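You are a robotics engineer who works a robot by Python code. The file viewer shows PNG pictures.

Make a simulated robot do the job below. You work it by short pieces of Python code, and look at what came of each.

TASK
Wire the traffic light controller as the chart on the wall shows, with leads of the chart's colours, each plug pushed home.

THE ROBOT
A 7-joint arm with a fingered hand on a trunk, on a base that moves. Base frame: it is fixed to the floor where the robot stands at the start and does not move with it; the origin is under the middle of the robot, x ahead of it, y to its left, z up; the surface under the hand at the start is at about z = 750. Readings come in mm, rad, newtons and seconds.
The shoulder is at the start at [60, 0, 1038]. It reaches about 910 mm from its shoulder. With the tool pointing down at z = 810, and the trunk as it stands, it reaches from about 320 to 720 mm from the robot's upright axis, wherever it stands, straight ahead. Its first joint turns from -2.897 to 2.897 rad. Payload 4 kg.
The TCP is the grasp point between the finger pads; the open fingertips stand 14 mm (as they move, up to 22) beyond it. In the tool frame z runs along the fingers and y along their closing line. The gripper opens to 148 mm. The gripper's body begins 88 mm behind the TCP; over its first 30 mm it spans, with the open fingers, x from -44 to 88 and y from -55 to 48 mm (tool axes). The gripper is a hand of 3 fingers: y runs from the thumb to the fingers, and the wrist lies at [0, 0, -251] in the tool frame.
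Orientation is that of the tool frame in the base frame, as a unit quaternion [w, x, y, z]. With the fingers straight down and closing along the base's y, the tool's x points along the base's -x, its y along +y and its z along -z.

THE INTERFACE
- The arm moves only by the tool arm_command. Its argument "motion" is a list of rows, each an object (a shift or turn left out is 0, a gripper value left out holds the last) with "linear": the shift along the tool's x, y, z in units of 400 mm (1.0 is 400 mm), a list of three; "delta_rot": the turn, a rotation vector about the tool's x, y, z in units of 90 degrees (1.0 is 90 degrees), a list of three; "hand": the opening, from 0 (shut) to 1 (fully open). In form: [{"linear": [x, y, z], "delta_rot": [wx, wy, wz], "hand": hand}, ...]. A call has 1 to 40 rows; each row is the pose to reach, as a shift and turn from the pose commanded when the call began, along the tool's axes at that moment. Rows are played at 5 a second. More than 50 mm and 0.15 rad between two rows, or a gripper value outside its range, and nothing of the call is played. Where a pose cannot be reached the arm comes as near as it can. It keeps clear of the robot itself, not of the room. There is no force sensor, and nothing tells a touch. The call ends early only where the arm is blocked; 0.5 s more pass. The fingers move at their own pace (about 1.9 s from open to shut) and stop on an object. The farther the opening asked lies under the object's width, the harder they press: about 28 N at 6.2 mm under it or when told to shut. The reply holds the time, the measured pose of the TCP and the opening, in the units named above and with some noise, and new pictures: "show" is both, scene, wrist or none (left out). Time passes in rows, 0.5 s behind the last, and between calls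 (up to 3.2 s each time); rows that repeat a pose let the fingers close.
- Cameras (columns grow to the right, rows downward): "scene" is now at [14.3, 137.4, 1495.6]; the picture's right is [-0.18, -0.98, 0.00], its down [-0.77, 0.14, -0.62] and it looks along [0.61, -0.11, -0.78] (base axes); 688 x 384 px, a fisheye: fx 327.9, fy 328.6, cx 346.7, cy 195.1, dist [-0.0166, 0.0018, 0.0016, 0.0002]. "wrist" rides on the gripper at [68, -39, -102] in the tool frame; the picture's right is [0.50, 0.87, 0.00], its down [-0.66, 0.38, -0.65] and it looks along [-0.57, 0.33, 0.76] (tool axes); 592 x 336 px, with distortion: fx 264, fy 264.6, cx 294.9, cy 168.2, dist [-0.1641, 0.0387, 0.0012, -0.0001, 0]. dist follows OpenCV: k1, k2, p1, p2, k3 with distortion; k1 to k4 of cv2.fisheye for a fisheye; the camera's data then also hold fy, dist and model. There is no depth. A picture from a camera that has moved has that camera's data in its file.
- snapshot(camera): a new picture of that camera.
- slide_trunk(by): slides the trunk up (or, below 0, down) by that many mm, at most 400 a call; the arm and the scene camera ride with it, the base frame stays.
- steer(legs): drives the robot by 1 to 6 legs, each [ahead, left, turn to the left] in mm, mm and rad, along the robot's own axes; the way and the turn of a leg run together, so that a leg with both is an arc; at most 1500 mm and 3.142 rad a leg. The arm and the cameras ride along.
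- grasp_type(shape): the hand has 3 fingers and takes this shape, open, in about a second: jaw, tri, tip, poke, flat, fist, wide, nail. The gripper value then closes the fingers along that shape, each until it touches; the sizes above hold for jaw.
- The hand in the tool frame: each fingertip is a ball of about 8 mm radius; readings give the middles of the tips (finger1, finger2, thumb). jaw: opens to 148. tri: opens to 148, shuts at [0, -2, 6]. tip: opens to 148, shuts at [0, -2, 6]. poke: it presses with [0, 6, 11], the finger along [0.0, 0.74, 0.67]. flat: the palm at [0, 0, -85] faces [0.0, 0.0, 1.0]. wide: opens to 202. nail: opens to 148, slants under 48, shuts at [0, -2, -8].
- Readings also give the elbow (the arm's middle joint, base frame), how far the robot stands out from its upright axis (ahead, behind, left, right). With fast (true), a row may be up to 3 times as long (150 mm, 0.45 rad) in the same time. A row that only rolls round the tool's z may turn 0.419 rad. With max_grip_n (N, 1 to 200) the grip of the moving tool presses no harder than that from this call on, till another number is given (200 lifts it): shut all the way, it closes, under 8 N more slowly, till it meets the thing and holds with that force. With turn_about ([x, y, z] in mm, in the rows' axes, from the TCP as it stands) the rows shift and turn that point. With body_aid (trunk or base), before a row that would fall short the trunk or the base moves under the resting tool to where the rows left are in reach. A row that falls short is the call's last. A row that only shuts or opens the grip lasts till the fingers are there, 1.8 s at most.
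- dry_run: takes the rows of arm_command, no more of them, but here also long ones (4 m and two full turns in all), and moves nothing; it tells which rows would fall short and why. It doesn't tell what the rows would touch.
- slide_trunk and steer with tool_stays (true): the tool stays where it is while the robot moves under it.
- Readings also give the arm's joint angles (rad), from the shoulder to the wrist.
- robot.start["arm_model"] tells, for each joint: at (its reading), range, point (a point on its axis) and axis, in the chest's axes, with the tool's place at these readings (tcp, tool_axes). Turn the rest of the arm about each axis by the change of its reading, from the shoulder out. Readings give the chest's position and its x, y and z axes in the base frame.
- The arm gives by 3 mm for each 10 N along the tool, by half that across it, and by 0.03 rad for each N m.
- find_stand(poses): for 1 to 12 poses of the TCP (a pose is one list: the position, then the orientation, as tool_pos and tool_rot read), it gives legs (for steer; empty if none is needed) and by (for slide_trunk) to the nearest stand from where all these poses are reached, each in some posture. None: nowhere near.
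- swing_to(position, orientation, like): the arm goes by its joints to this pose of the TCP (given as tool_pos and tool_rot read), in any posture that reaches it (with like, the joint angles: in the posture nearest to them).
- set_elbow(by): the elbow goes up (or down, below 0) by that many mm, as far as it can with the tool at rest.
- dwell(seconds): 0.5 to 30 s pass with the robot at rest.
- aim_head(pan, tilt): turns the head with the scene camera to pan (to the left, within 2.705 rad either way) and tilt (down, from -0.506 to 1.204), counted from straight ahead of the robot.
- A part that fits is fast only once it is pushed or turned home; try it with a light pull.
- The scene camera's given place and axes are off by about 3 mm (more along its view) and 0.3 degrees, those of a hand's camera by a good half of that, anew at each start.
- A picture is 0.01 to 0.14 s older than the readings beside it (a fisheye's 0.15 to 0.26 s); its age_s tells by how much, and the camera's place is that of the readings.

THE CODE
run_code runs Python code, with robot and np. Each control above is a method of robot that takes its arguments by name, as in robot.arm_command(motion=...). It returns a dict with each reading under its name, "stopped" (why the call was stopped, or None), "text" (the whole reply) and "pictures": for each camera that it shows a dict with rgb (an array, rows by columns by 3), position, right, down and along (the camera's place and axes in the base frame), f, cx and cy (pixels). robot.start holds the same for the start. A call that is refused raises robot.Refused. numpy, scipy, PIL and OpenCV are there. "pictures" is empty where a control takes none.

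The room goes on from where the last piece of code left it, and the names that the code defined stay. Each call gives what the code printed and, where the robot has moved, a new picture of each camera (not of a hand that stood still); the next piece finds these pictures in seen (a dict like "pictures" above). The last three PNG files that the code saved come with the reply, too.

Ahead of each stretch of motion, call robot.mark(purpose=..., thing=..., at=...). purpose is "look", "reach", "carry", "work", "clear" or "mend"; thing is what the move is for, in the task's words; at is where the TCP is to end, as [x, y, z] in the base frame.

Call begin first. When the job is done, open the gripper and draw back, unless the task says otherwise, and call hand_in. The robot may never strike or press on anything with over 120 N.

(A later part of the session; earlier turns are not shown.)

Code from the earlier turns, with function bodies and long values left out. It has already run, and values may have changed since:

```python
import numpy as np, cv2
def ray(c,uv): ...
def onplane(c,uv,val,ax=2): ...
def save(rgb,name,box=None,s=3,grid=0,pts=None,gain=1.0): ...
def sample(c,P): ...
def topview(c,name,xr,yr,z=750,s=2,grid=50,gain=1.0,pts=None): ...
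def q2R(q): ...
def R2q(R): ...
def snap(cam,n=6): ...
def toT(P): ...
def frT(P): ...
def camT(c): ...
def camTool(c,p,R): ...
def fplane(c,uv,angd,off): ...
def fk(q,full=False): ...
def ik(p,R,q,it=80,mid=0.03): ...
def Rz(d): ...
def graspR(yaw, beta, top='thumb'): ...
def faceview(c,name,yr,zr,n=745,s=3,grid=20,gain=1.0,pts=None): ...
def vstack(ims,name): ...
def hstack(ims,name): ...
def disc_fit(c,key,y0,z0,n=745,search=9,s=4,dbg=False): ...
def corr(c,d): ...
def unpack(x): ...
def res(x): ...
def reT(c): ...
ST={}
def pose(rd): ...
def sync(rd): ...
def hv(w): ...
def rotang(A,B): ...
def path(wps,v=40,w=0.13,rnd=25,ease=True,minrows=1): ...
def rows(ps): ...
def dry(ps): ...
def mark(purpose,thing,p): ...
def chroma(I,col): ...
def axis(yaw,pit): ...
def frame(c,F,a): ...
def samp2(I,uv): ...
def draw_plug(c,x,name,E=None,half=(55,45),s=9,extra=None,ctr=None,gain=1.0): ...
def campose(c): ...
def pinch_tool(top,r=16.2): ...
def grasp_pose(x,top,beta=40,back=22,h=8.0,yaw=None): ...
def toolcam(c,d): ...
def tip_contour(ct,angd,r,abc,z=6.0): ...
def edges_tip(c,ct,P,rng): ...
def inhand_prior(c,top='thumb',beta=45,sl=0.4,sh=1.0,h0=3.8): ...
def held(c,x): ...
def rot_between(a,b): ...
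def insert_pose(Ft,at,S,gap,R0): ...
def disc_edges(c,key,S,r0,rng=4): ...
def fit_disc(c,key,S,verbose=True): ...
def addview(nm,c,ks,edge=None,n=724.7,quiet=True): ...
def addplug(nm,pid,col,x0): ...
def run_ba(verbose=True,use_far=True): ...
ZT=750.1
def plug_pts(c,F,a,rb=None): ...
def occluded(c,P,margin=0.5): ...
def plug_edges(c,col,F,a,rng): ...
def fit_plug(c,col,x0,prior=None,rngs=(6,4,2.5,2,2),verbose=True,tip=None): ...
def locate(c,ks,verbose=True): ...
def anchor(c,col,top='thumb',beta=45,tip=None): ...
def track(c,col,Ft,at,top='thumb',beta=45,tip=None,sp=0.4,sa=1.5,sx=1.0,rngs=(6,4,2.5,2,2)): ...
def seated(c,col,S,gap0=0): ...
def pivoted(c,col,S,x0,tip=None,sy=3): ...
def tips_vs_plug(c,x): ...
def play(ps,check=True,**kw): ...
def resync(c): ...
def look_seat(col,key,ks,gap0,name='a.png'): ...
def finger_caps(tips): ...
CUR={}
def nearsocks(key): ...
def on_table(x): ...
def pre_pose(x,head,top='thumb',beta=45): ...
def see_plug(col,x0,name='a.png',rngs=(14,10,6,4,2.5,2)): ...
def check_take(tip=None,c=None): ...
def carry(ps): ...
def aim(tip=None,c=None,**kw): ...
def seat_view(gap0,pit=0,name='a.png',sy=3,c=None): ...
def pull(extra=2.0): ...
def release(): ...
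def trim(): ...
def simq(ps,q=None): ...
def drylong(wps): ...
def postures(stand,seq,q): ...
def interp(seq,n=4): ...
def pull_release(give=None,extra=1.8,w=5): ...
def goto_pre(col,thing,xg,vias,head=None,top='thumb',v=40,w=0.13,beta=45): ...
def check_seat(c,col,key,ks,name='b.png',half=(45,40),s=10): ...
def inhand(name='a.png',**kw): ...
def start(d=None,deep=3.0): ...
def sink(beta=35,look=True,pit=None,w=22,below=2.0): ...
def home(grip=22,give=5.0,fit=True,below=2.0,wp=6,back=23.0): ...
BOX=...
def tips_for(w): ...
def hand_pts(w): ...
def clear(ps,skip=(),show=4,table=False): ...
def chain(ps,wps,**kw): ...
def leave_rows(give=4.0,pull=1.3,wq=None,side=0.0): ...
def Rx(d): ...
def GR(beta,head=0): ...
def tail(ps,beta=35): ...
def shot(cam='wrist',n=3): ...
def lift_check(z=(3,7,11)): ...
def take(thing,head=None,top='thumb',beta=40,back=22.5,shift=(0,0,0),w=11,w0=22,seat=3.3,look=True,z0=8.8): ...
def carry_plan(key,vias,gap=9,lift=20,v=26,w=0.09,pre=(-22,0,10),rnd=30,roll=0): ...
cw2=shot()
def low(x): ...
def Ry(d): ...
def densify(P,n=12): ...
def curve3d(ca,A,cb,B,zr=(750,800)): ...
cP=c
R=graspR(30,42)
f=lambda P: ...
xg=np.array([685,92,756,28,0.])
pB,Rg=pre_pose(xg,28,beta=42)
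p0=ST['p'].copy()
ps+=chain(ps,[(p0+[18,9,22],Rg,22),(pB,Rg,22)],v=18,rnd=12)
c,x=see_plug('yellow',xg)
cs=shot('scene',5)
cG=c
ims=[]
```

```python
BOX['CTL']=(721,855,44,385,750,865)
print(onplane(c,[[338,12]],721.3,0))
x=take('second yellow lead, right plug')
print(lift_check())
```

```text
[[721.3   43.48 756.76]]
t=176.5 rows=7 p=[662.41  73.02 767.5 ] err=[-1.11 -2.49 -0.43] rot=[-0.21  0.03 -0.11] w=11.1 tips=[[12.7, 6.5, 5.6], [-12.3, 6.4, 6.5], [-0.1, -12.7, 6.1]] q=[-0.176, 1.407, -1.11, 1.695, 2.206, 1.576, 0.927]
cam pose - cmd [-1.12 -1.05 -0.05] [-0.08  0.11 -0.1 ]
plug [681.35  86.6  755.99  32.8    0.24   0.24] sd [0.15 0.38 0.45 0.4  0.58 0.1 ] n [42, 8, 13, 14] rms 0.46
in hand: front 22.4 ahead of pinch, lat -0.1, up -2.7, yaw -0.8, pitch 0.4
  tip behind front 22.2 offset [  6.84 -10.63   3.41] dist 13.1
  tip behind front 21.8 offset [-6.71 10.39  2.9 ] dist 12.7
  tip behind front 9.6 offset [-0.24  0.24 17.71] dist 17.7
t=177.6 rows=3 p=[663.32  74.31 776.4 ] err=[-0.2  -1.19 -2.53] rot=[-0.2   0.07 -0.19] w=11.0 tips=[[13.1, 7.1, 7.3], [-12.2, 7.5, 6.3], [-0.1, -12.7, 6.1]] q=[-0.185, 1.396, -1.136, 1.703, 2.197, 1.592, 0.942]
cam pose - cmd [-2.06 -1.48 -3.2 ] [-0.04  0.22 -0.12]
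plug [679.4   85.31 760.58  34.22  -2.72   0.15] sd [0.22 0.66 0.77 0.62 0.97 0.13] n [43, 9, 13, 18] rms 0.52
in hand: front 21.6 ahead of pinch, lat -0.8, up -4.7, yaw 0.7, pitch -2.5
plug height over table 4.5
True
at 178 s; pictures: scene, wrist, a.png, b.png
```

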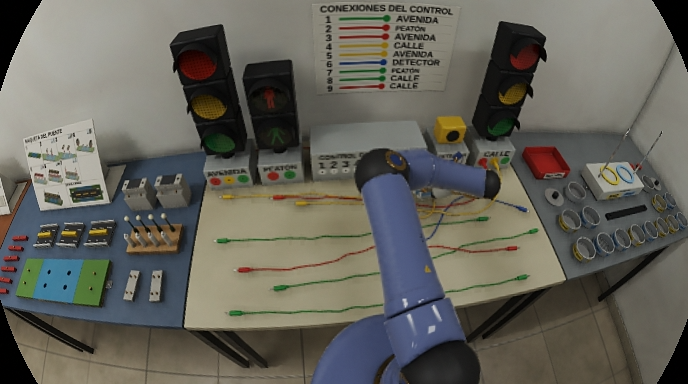

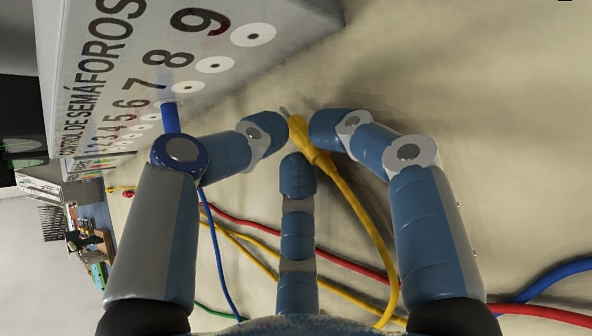

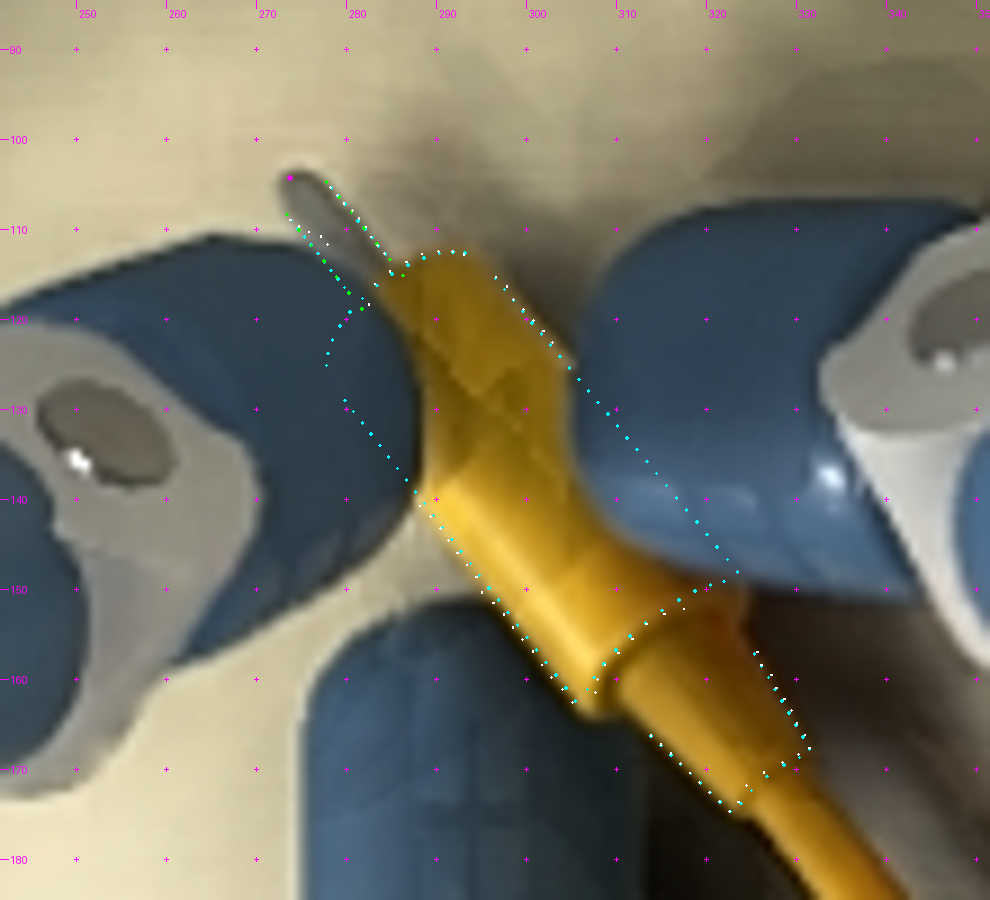

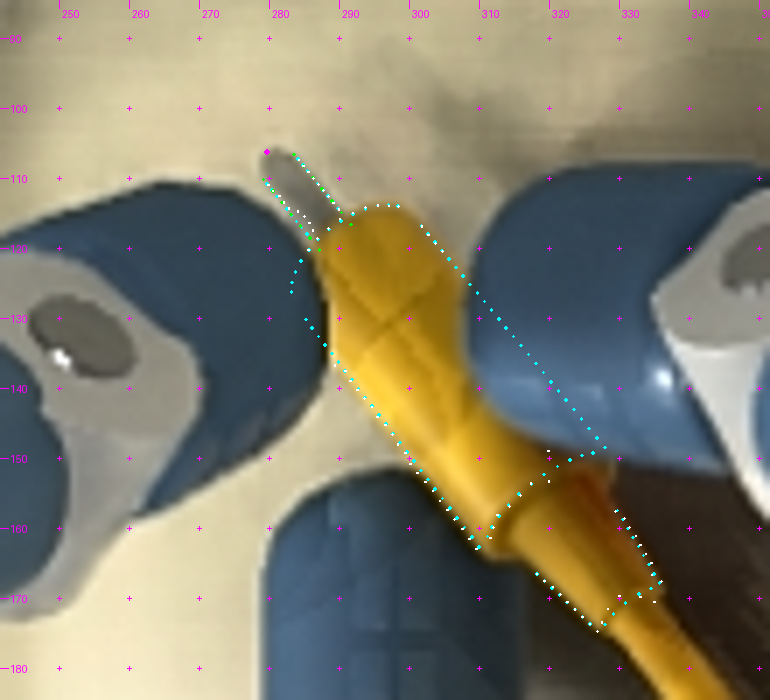

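```python
CORN={'CTLr':(np.array([721.3,44.0,865.]),45),'CTLl':(np.array([721.3,385.3,865.]),-45)}
def corner_pose(key,Ft,at,inset=2.5,pit=1.5):
    V,hd=CORN[key]; top,beta=CUR['top'],CUR['beta']; R0=graspR(hd,beta,top); a=axis(hd,pit)
    R=rot_between(R0@at,a)@R0; Pm=pinch_tool(top,14); A=Ft+at*((Pm-Ft)@at)     # point of the plug's axis at the pinch
    return V+axis(hd,0)*inset+[0,0,6]-R@A,R
def to_corner(key,vias,up=8,v=26,w=0.09,off=(-1.0,-1.2,-2.0),go=True):
    Ft,at=held(CUR['cl'],CUR['xl']); CUR['Ft'],CUR['at']=Ft,at; p,R=corner_pose(key,Ft,at); p=p-off+[0,0,up]; CUR['corner']=key
    back=-axis(CORN[key][1],0)
    wps=[(np.array(q,float),graspR(h,b,CUR['top']),None) for q,h,b in vias]+[(p+back*52+[0,0,4],R,None),(p+back*10+[0,0,5],R,None),(p,R,None)]
    ps=path(wps,v=v,w=w,rnd=14); clear(ps)
    if not go: return ps
    mark('carry',CUR['thing']+' to the box corner, to seat it in the fingers',p); play(ps); return corner_view()
def corner_view(name='a.png'):
    c=shot(); x,E=track(c,CUR['col'],CUR['Ft'],CUR['at'],CUR['top'],CUR['beta'],sp=1.2,sa=3,rngs=(8,6,4,2.5,2))
    V,hd=CORN[CUR['corner']]; sg=1 if hd>0 else -1
    ex=[V+[t,0,0] for t in np.arange(0,130,4)]+[V+[0,sg*t,0] for t in np.arange(0,130,4)]+[V-[0,0,t] for t in np.arange(0,115,4)]
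    draw_plug(c,x,name,E,half=(110,90),s=5,gain=1.1,ctr=(297,135),extra=np.array(ex)); CUR['cl'],CUR['xl']=c,x
    a=axis(x[3],x[4]); t=(V-x[:3])@a; print('vertex: behind front',round(-t,1),'offset from axis',V-(x[:3]+a*t)); tips_vs_plug(c,x)
    return c,x
c,x=to_corner('CTLr',[(ST['p']+[-3,-6,30],36,40)])
```

```text
clear: [(13.4, 'CTL', 'f1.0', 9), (24.9, 'btn', 'f1.1', 9), (36.1, 'DET', 'f1.0', 4), (61.8, 'hCAL', 'cam', 6)]
t=180.1 rows=10 p=[721.19  44.82 893.3 ] err=[-1.7  -2.09 -1.82] rot=[-0.05 -0.   -0.14] w=11.2 tips=[[11.4, 7.7, 6.0], [-11.1, 6.3, 4.9], [-0.1, -12.7, 6.1]] q=[0.049, 1.267, -1.134, 1.244, 1.993, 1.669, 1.131]
cam pose - cmd [-1.38 -1.82 -2.67] [-0.05  0.18  0.06]
plug [738.7   60.73 878.67  48.34   1.89  -0.1 ] sd [0.68 0.81 1.39 1.55 2.5  0.22] n [9, 0, 3, 3] rms 0.75
in hand: front 22.0 ahead of pinch, lat -2.4, up -5.6, yaw 3.9, pitch -2.0
vertex: behind front 24.5 offset from axis [ -1.12   1.56 -12.86]
  tip behind front 23.4 offset [ 6.57 -6.05  4.77] dist 10.1
  tip behind front 21.9 offset [-10.24   8.82   6.56] dist 15.0
  tip behind front 10.0 offset [-1.7   0.6  20.77] dist 20.9
at 180 s; pictures: scene, wrist, a.png
```

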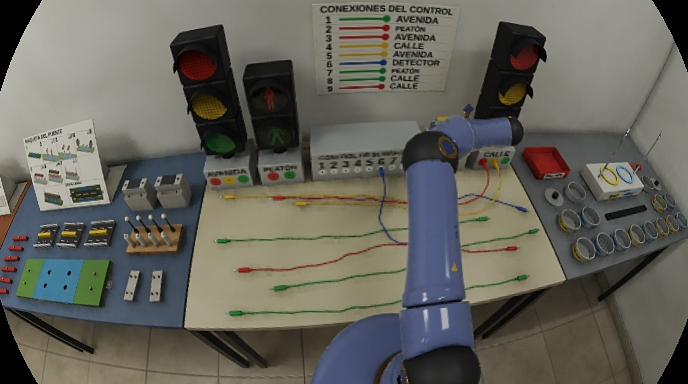

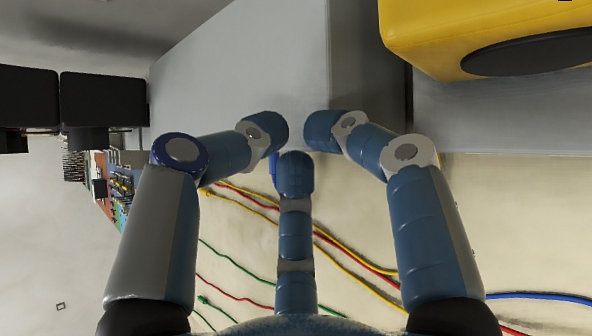

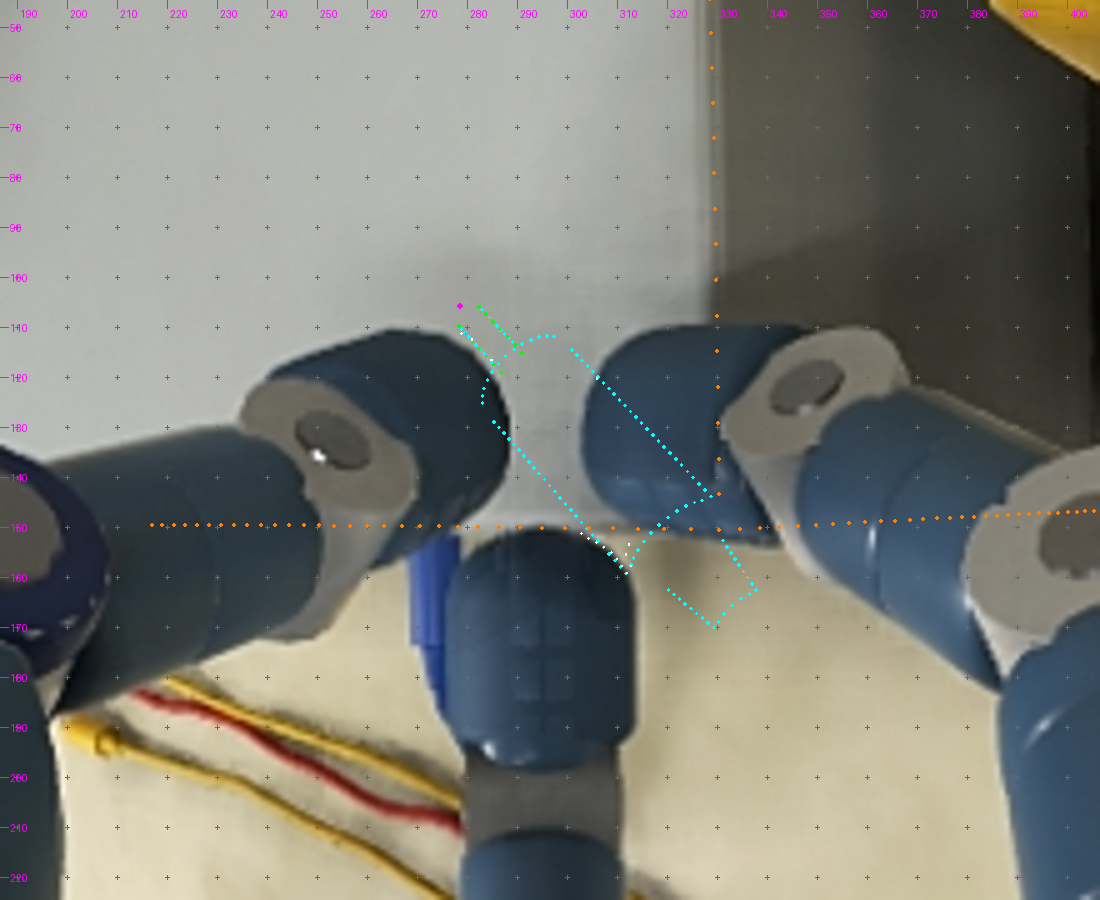

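```python
pT=np.array([600,40,900.]); R=graspR(30,55)
mark('mend','second yellow lead, right plug',pT)
ps=path([(ST['p']+[-35,-30,8],ST['R'],40),(pT,R,100)],v=30,rnd=20); clear(ps+[(pT,R,148)]); play(ps)
rd=robot.grasp_type(shape='nail'); ST['rd']=rd; ST['w']=148; print(rd['text'])
c=shot(); save(c['rgb'],'a.png',s=2,gain=1.1)
```

```text
clear: [(19.4, 'CTL', 'f1.0', 0), (21.0, 'btn', 'f1.1', 0), (36.1, 'DET', 'f1.0', 2), (68.8, 'hCAL', 'cam', 1)]
t=182.0 rows=7 p=[601.05  37.87 899.1 ] err=[ 1.05 -2.13 -0.9 ] rot=[-0.16 -0.29  0.16] w=97.3 tips=[[49.9, 29.3, 6.1], [-50.2, 28.6, 6.2], [0.2, -57.6, 5.9]] q=[-0.276, 1.112, -1.384, 1.812, 1.719, 1.555, 1.107]
time_s: 182.9
tool_pos: [577.4, -170.7, 899.3]
tool_rot: [-0.23, 0.732, -0.611, 0.195]
grip_width: 142.7
shape: nail
fingertips: [[71.0, 41.1, 6.4], [-71.4, 40.7, 5.3], [0.2, -80.4, 5.5]]
joint angles: [-0.276, 1.112, -1.384, 1.81, 1.716, 1.555, 1.107]
elbow: [465.2, 122.9, 1175.0]
trunk travel left (down, up): [-468.0, 122.0]
robot x, y, heading: [109.2, 196.9, -0.343]
stands out: [640.0, 333.0, 327.0, 307.0]
chest position: [107.7, 196.4, 1032.6]
chest axes: [[0.9422, -0.3351, -0.0001], [0.3351, 0.9422, 0.0], [0.0001, 0.0, 1.0]]
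head pan, tilt: [-0.119, 0.88]
cam pose - cmd [-0.4  -2.24 -1.72] [-0.03  0.02  0.38]
at 183 s; pictures: scene, wrist, a.png
```

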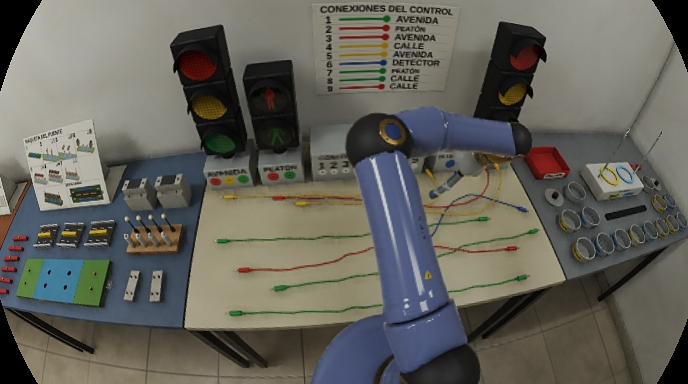

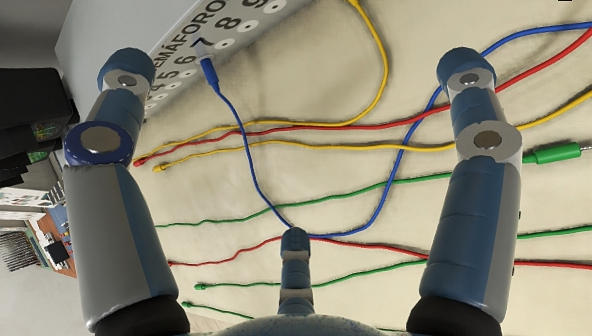

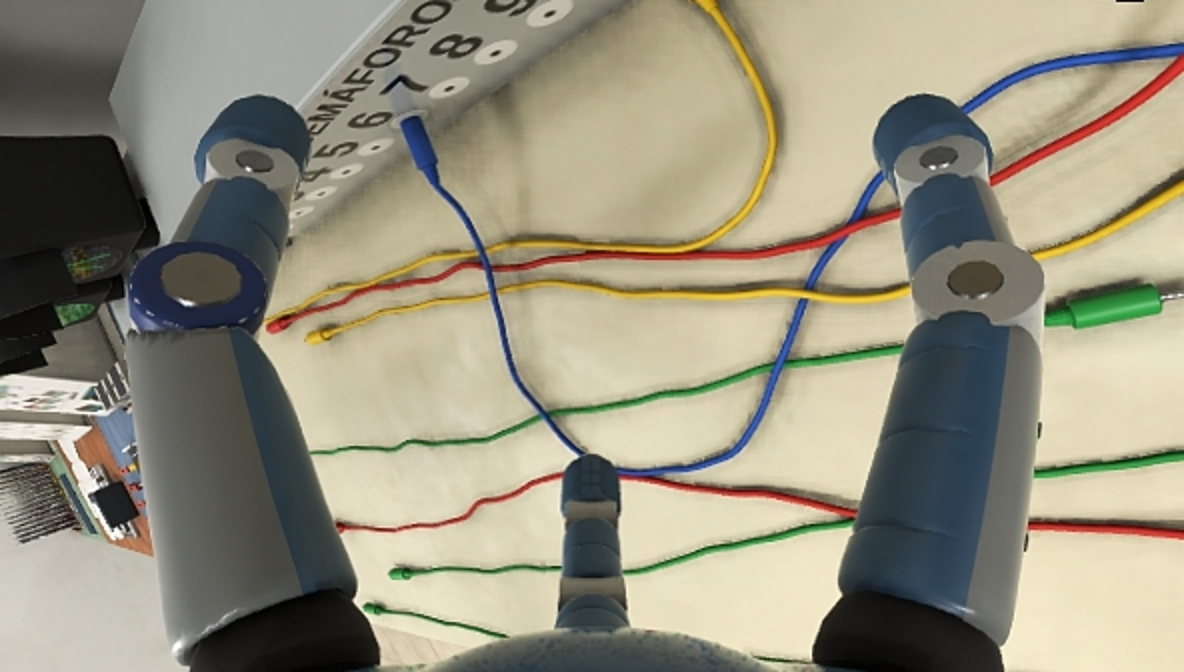

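```python
pT=np.array([635,10,850.]); R=graspR(15,50)
mark('reach','second yellow lead, right plug',pT)
ps=path([(pT,R,22)],v=18,w=0.09); ps=ps+[ps[-1]]; play(ps)
c=shot(); save(c['rgb'],'a.png',s=2,gain=1.1); save(c['rgb'],'b.png',(200,80,400,230),s=6,gain=1.3,grid=10)
print(ST['rd']['text'])
```

```text
t=184.7 rows=7 p=[633.63   9.12 847.2 ] err=[-1.37 -0.88 -2.8 ] rot=[-0.11 -0.04 -0.01] w=48.6 tips=[[22.8, 12.6, -8.3], [-21.9, 12.8, -7.3], [0.1, -37.0, -1.1]] q=[-0.246, 1.203, -1.274, 1.827, 1.972, 1.384, 1.222]
cam pose - cmd [-1.81 -0.81 -2.61] [-0.12 -0.02 -0.  ]
time_s: 184.7
tool_pos: [598.1, -209.4, 847.2]
tool_rot: [0.23, -0.634, 0.693, -0.253]
grip_width: 48.6
shape: nail
fingertips: [[22.8, 12.6, -8.3], [-21.9, 12.8, -7.3], [0.1, -37.0, -1.1]]
joint angles: [-0.246, 1.203, -1.274, 1.827, 1.972, 1.384, 1.222]
elbow: [475.4, 111.7, 1145.3]
joints allow a turn about the tool's z of: [1.745, -4.712]
trunk travel left (down, up): [-468.0, 122.0]
robot x, y, heading: [109.2, 196.9, -0.343]
stands out: [636.0, 333.0, 327.0, 321.0]
chest position: [109.1, 196.4, 1034.2]
chest axes: [[0.9422, -0.3351, -0.0001], [0.3351, 0.9422, 0.0], [0.0001, 0.0, 1.0]]
head pan, tilt: [-0.119, 0.88]
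at 185 s; pictures: scene, wrist, a.png, b.png
```

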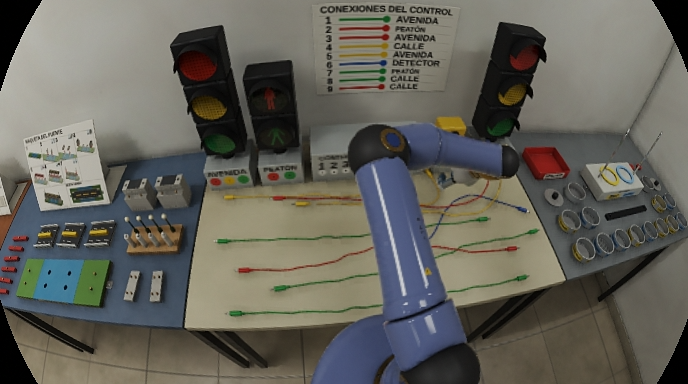

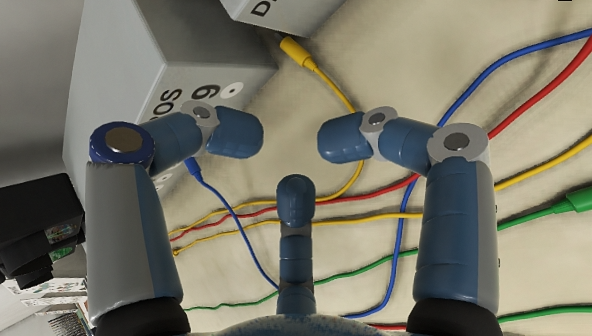

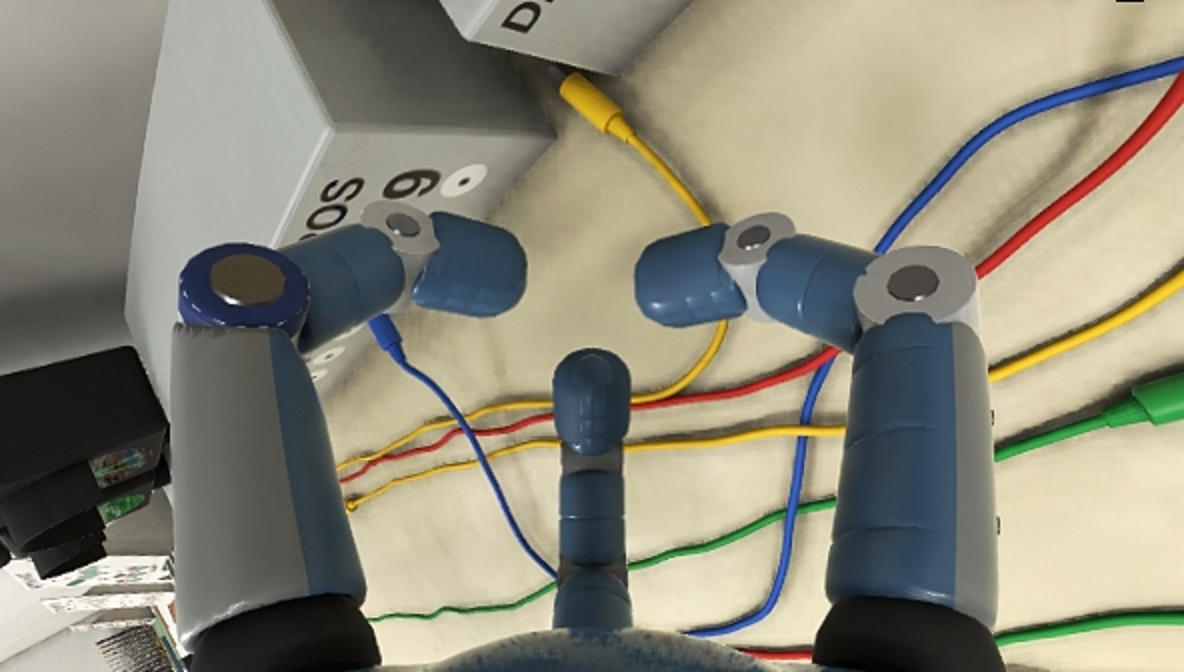

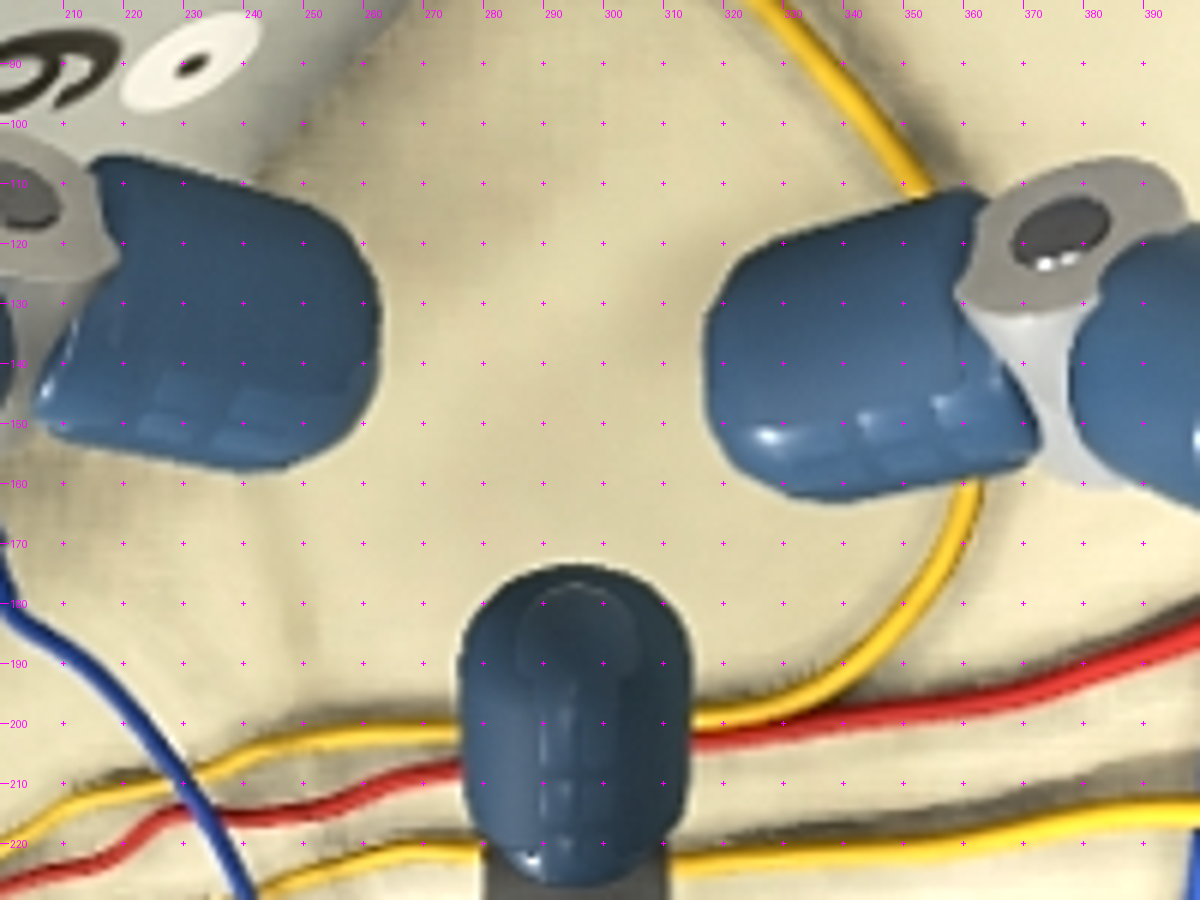

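```python
rd=robot.dwell(seconds=0.5); ST['rd']=rd; print(rd['grip_width'],rd['fingertips'])
c=shot(); save(c['rgb'],'b.png',(80,80,510,330),s=3,gain=1.3,grid=10)
# joint caps lie in planes 10 mm to the side of each finger's plane
def cap(c,uv,ang,off):
    u=np.array([np.cos(np.radians(ang)),np.sin(np.radians(ang)),0]); nrm=np.cross([0,0,1.],u)
    o=c['tR'].T@(np.array(c['position'])-c['tp']); d=c['tR'].T@ray(c,[uv])[0]; s=np.sign(o@nrm)
    t=(s*off-o@nrm)/(d@nrm); X=o+d*t; return np.round([X@u,X[2]],1)
for nm,cc,pts in (('nail',c,[(376,118),(456,142),(201,112),(123,139)]),('jaw22',cG,[(361,116),(421,148),(241,127),(165,147)])):
    print(nm,'f1 dip',cap(cc,pts[0],30,10),'pip',cap(cc,pts[1],30,11.5),'th dip',cap(cc,pts[2],-90,10),'pip',cap(cc,pts[3],-90,11.5))
```

```text
24.2 [[16.5, 8.8, -9.1], [-16.1, 9.1, -9.0], [0.4, -20.4, -9.8]]
cam pose - cmd [-1.82 -0.8  -2.61] [-0.12 -0.02  0.  ]
nail f1 dip [ 41.1 -17.2] pip [ 58.5 -46.6] th dip [ 46.5 -17. ] pip [ 61.6 -47.1]
jaw22 f1 dip [ 36.2 -11.5] pip [ 49.2 -43.4] th dip [ 30.4 -15.1] pip [ 50.5 -43.6]
at 186 s; pictures: scene, wrist, b.png
```

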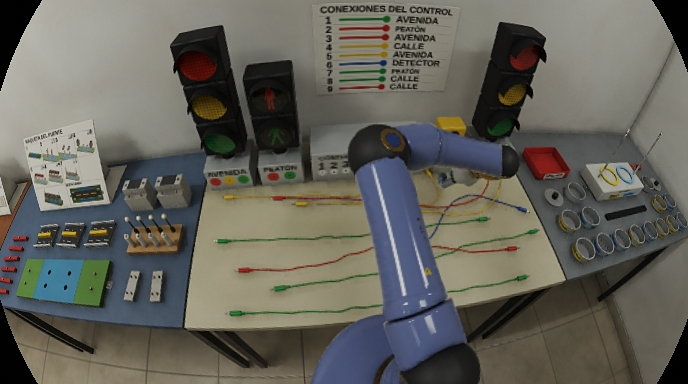

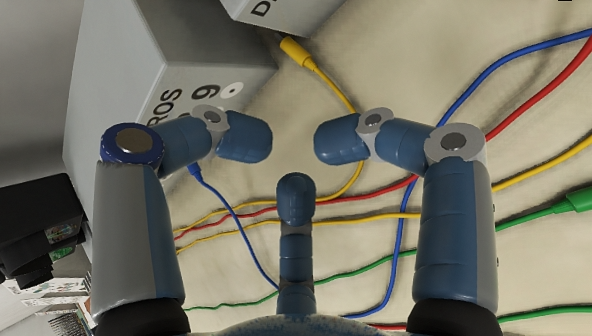

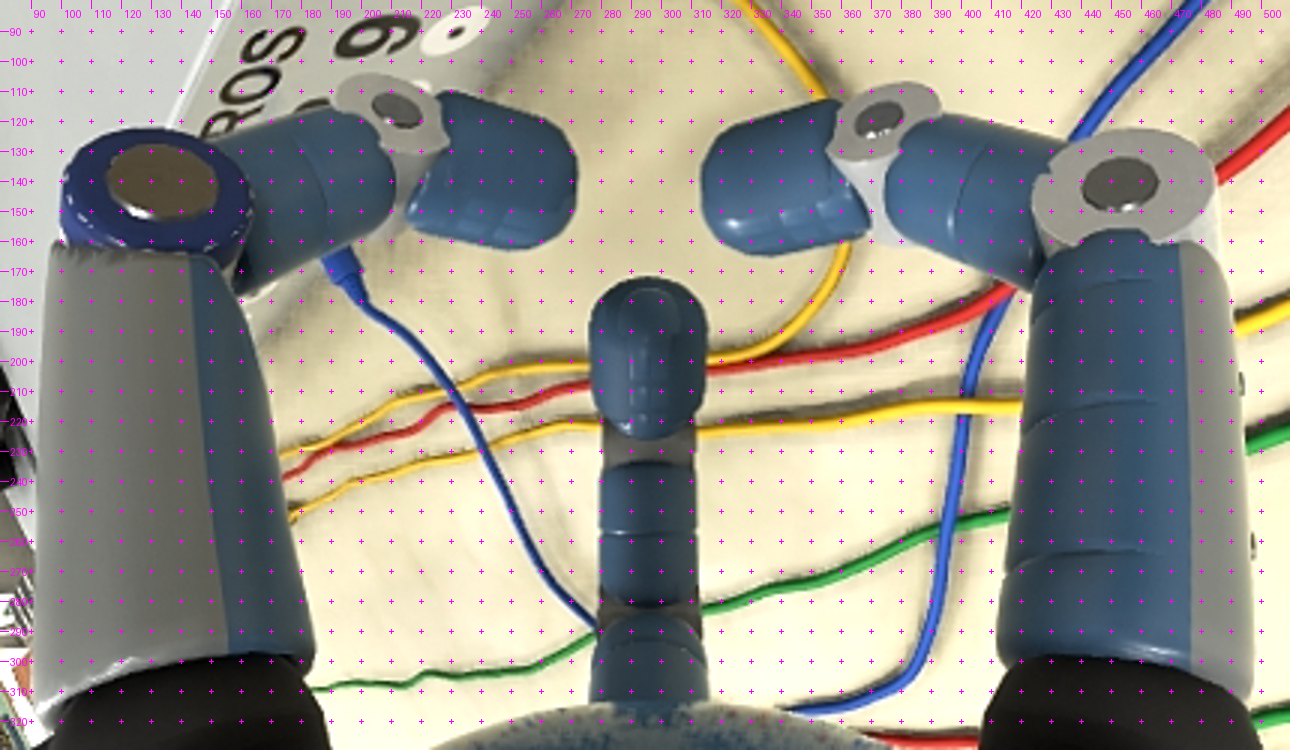

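```python
P=onplane(c,[[287,44],[306,60]],756); dd=P[0]-P[1]; yaw=np.degrees(np.arctan2(dd[1],dd[0]))
x,E=fit_plug(c,'yellow',np.r_[P[0],yaw,0],prior=on_table,rngs=(6,4,2.5,2))
print(onplane(c,[[325,77],[340,95],[352,112],[361,160],[358,175],[345,192],[325,199]],752))
topview(c,'a.png',(540,760),(-100,160),z=752,s=4,grid=20,gain=1.15)
```

```text
plug [730.95  23.43 756.13  14.11   0.56   0.01] sd [0.31 0.23 0.4  0.43 0.79 0.07] n [70, 13, 15, 0] rms 0.41
[[684.16  12.4  752.  ]
 [664.42  10.13 752.  ]
 [647.49   9.42 752.  ]
 [611.23  24.8  752.  ]
 [601.77  34.19 752.  ]
 [594.29  53.48 752.  ]
 [597.08  75.67 752.  ]]
at 186 s; pictures: a.png
```

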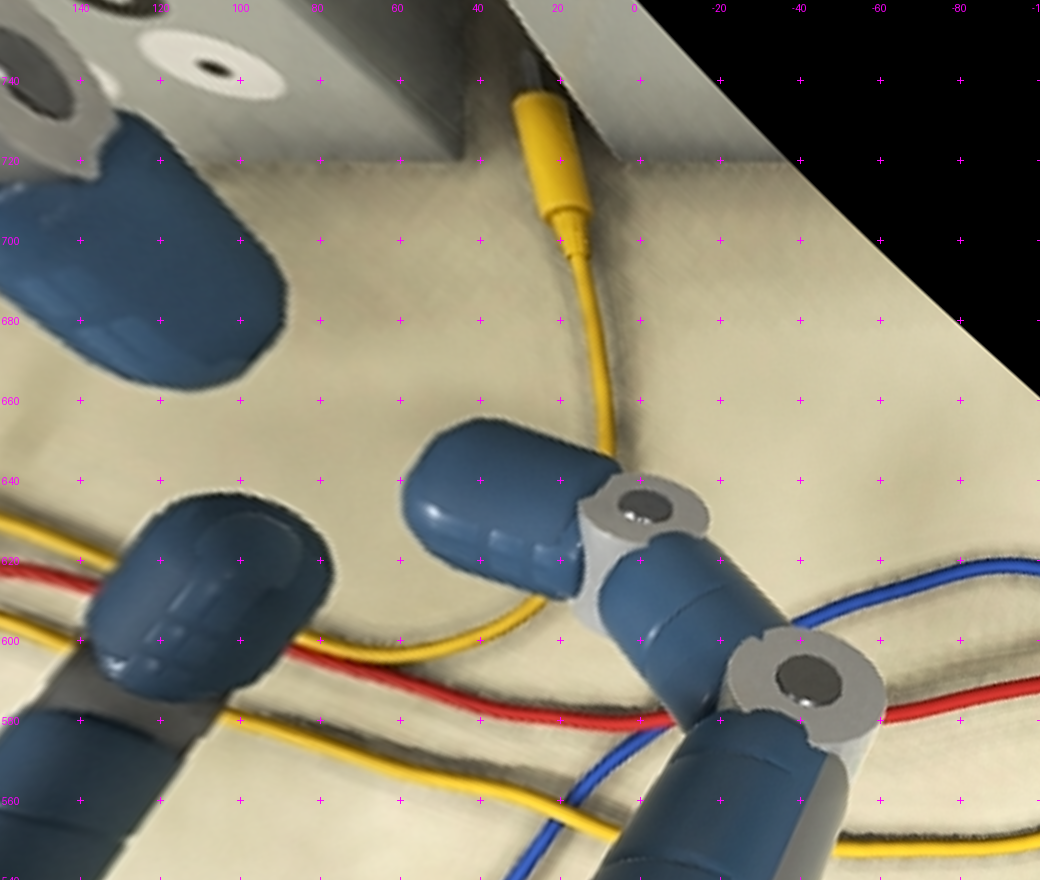

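```python
SH={'s':'nail'}
_fc_jaw=finger_caps; _pt_jaw=pinch_tool
def finger_caps(tips):
    if tips[0][2]>-3: return _fc_jaw(tips)
    C=[]
    for j,t in enumerate(tips):
        t=np.asarray(t,float); r=np.hypot(t[0],t[1]); u=np.array([t[0],t[1],0])/r; f=lambda q:u*q[0]+np.array([0,0,q[1]])
        dip=(r+22.4,-17.2); pip=(58.5+(r-18.7)*0.8,-46.6+(18.7-r)*0.25)
        C+=[(t+u*1.2,f(dip),9.0,j),(f(dip),f(pip),9.5,j),(f(pip),f([38,-92]),11.5,j)]
    return C
def tips_for(w):
    r=(w+16)/2; z=6 if SH['s']=='jaw' else -9; return np.array([[.866*r,.5*r,z],[-.866*r,.5*r,z],[0,-r,z]])
def pinch_tool(top,r=16.2): return _pt_jaw(top,r)+([0,0,0] if SH['s']=='jaw' else [0,0,-15])
R=graspR(6,58); off=np.array([-1.3,-1.0,-2.2])
pf=lambda n,y,z:np.array([n,y+6,z])-R@pinch_tool('thumb',8)-off
ps=path([(pf(668,10.5,790),R,0),(pf(673,11,763.5),R,0)],v=18,rnd=12); clear(ps,table=True)
mark('mend','second yellow lead, cord behind the right plug',pf(673,11,759)); play(ps)
def tipsT(): p,R_=pose(ST['rd']); return p+np.array(ST['rd']['fingertips'])@R_.T
print(tipsT())
play([(pf(673,11,759),R,0)]); print(tipsT())
c=shot(); save(c['rgb'],'a.png',(180,40,420,230),s=5,gain=1.3,grid=10)
```

```text
clear: [(7.1, 'table', 'f1.1', 7), (13.7, 'DET', 'th.2', 7), (18.8, 'CTL', 'th.2', 7), (52.3, 'btn', 'th.2', 7)]
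t=187.6 rows=8 p=[680.91  18.45 758.7 ] err=[-1.51 -0.4  -1.49] rot=[0.06 0.1  0.29] w=0.1 tips=[[6.8, 4.2, -6.7], [-6.3, 3.0, -7.9], [0.5, -7.3, -7.1]] q=[-0.271, 1.377, -1.19, 1.614, 1.984, 1.143, 1.531]
[[674.59  10.91 762.16]
 [673.54  23.97 763.83]
 [683.39  18.21 768.58]]
t=188.1 rows=1 p=[681.26  17.19 757.1 ] err=[-1.16 -1.66  1.41] rot=[-0.08 -0.03 -0.02] w=0.1 tips=[[5.7, 2.6, -7.9], [-6.3, 3.0, -7.9], [0.5, -7.3, -7.1]] q=[-0.265, 1.381, -1.185, 1.613, 1.99, 1.14, 1.524]
[[675.49  10.87 762.43]
 [673.91  22.77 762.2 ]
 [683.72  16.96 766.99]]
cam pose - cmd [-1.08 -1.16  0.53] [0.14 0.09 0.17]
at 188 s; pictures: scene, wrist, a.png
```

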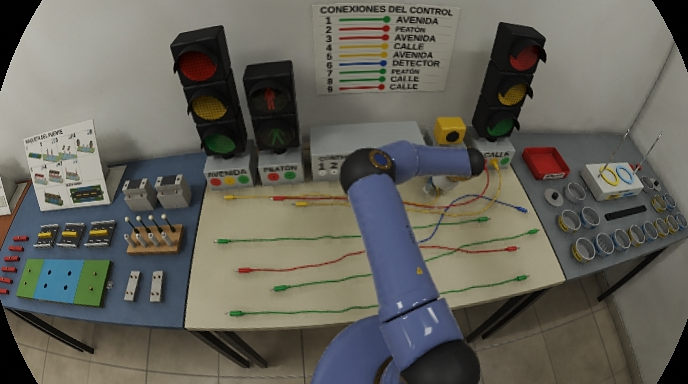

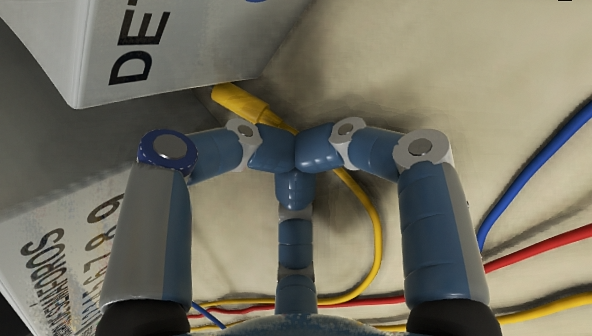

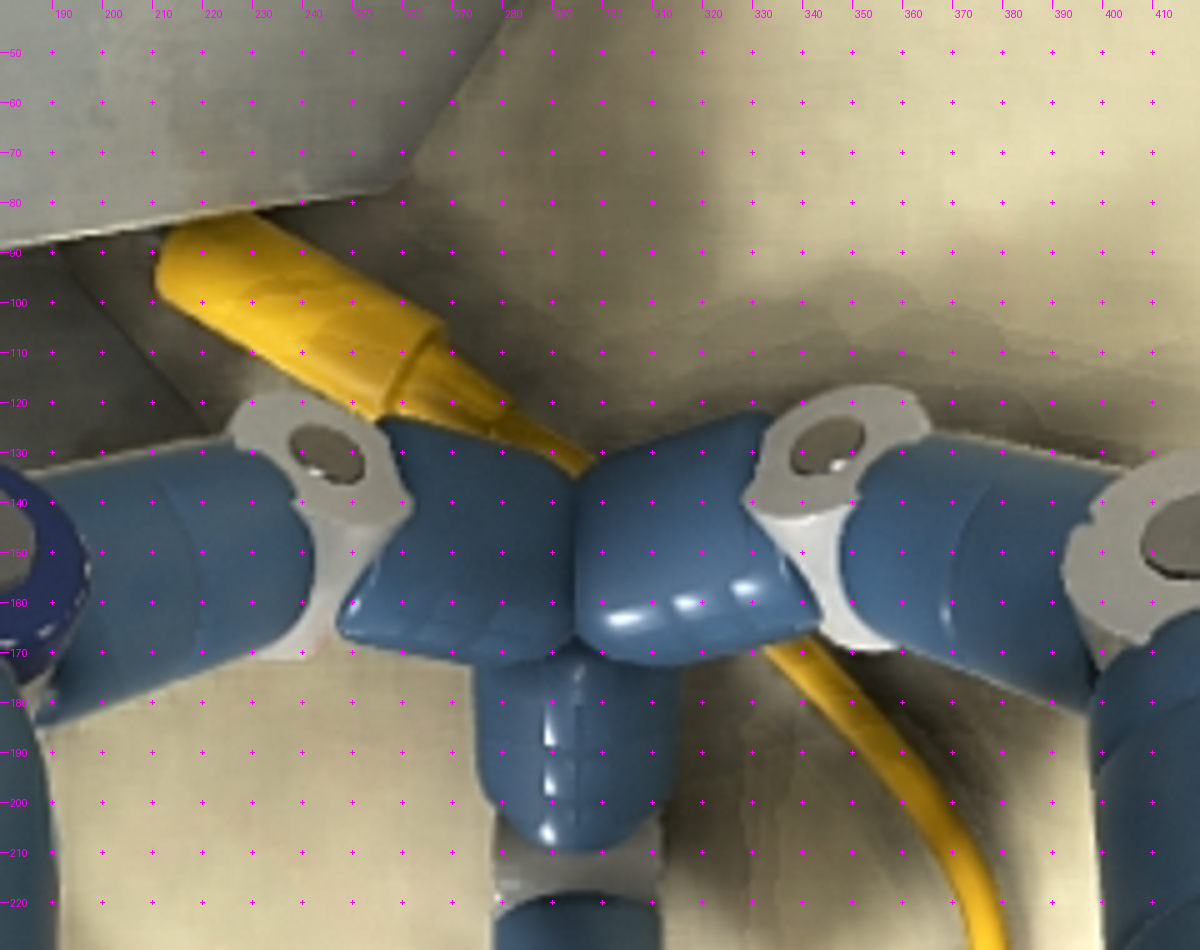

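```python
p0=ST['p'].copy(); R=ST['R']; p1=p0+[-58,2,1.2]
mark('mend','second yellow lead, right plug',p1)
ps=path([(p0+[-6,0,1.2],R,0),(p1,R,0)],v=14,rnd=3)
xg=np.array([673,25,756,10,0.]); Rg=graspR(10,54); P=xg[:3]-axis(10,0)*22+[0,0,4]; pB=P-Rg@pinch_tool('thumb',16)-Rg[:,2]*16+[0,0,12]
ps+=chain(ps,[(p1+[2,0,16],R,6),(pB,Rg,22)],v=16,rnd=8); ps+=[ps[-1]]
play(ps); c,x=see_plug('yellow',xg)
```

```text
t=190.9 rows=13 p=[652.48  21.35 778.9 ] err=[-1.18 -0.24 -3.47] rot=[ 0.06 -0.14 -0.19] w=21.6 tips=[[15.6, 8.9, -7.9], [-16.7, 8.5, -8.2], [0.1, -18.9, -8.2]] q=[-0.281, 1.321, -1.197, 1.772, 2.056, 1.243, 1.326]
cam pose - cmd [-1.79 -0.47 -3.45] [ 0.15 -0.09 -0.09]
plug [678.24  49.46 756.15  35.29   0.01   0.19] sd [0.3  0.36 0.4  0.56 0.69 0.1 ] n [45, 0, 14, 0] rms 0.41
at 191 s; pictures: scene, wrist, a.png
```

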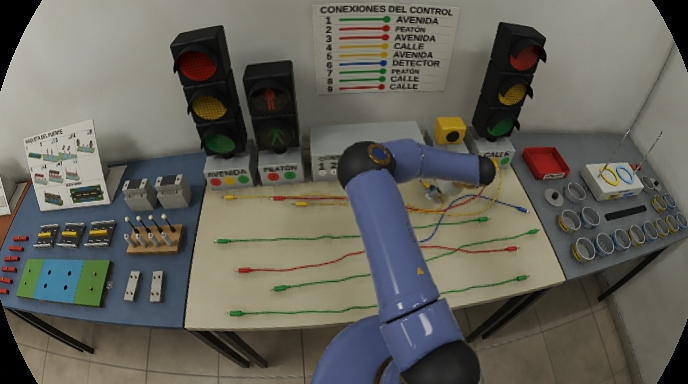

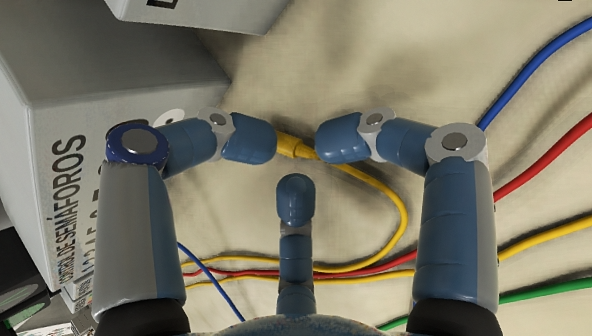

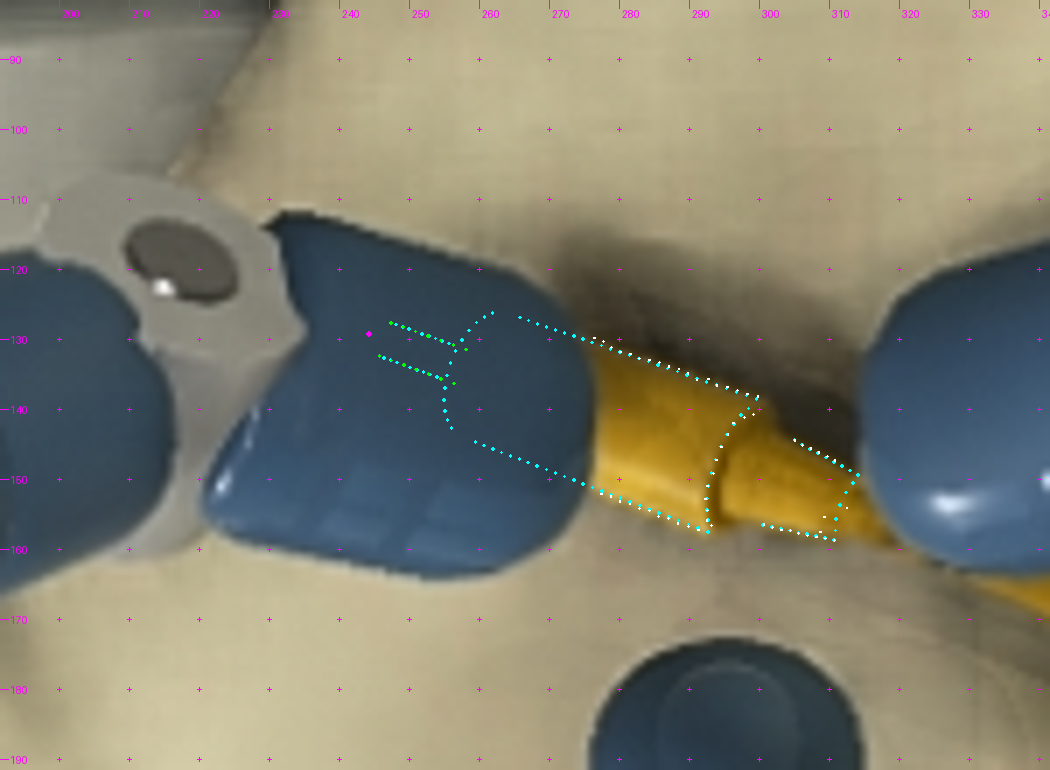

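```python
R=graspR(x[3],54); off=0.5*(c['tp']+c['rp'])-c['cp']; off[:2]=(c['tp']-c['cp'])[:2]; off[2]=-2.6
P=x[:3]-axis(x[3],0)*22.5; P[2]=ZT+8.5
pg=P-R@pinch_tool('thumb',15)-off; pg[2]=(P-R@pinch_tool('thumb',19)-off)[2]
ps=path([(pg+[0,0,10]-R[:,2]*3,R,22),(pg,R,22)],v=13,w=0.11,rnd=4); clear(ps,table=True)
mark('reach','second yellow lead, right plug',pg); play(ps); print(tipsT())
c=shot(); x,E=fit_plug(c,'yellow',x,prior=on_table); draw_plug(c,x,'a.png',E,half=(70,50),s=8,gain=1.3,ctr=(297,150)); tips_vs_plug(c,x); xT=x.copy(); cT=c
```

```text
clear: [(1.7, 'table', 'f1.1', 6), (21.5, 'CTL', 'th.1', 6), (30.3, 'DET', 'cam', 6), (48.8, 'btn', 'cam', 6)]
t=192.5 rows=7 p=[668.54  42.03 757.9 ] err=[-2.39 -1.46 -1.6 ] rot=[ 0.14  0.2  -0.06] w=21.4 tips=[[15.6, 8.9, -7.9], [-16.7, 8.5, -8.2], [0.1, -18.9, -8.2]] q=[-0.131, 1.395, -1.157, 1.503, 1.946, 1.436, 1.086]
[[667.87  22.46 759.01]
 [649.36  48.93 759.62]
 [677.21  47.95 775.63]]
cam pose - cmd [-1.36 -1.2  -0.44] [0.18 0.15 0.04]
plug [679.71  49.41 756.25  34.95   0.26   0.27] sd [0.13 0.25 0.36 0.59 0.91 0.09] n [56, 9, 12, 9] rms 0.42
  tip behind front 24.1 offset [  8.99 -12.89   4.02] dist 16.2
  tip behind front 24.2 offset [-9.52 13.58  4.64] dist 17.2
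  tip behind front 1.8 offset [ 0.   -0.16 20.56] dist 20.6
at 193 s; pictures: scene, wrist, a.png
```

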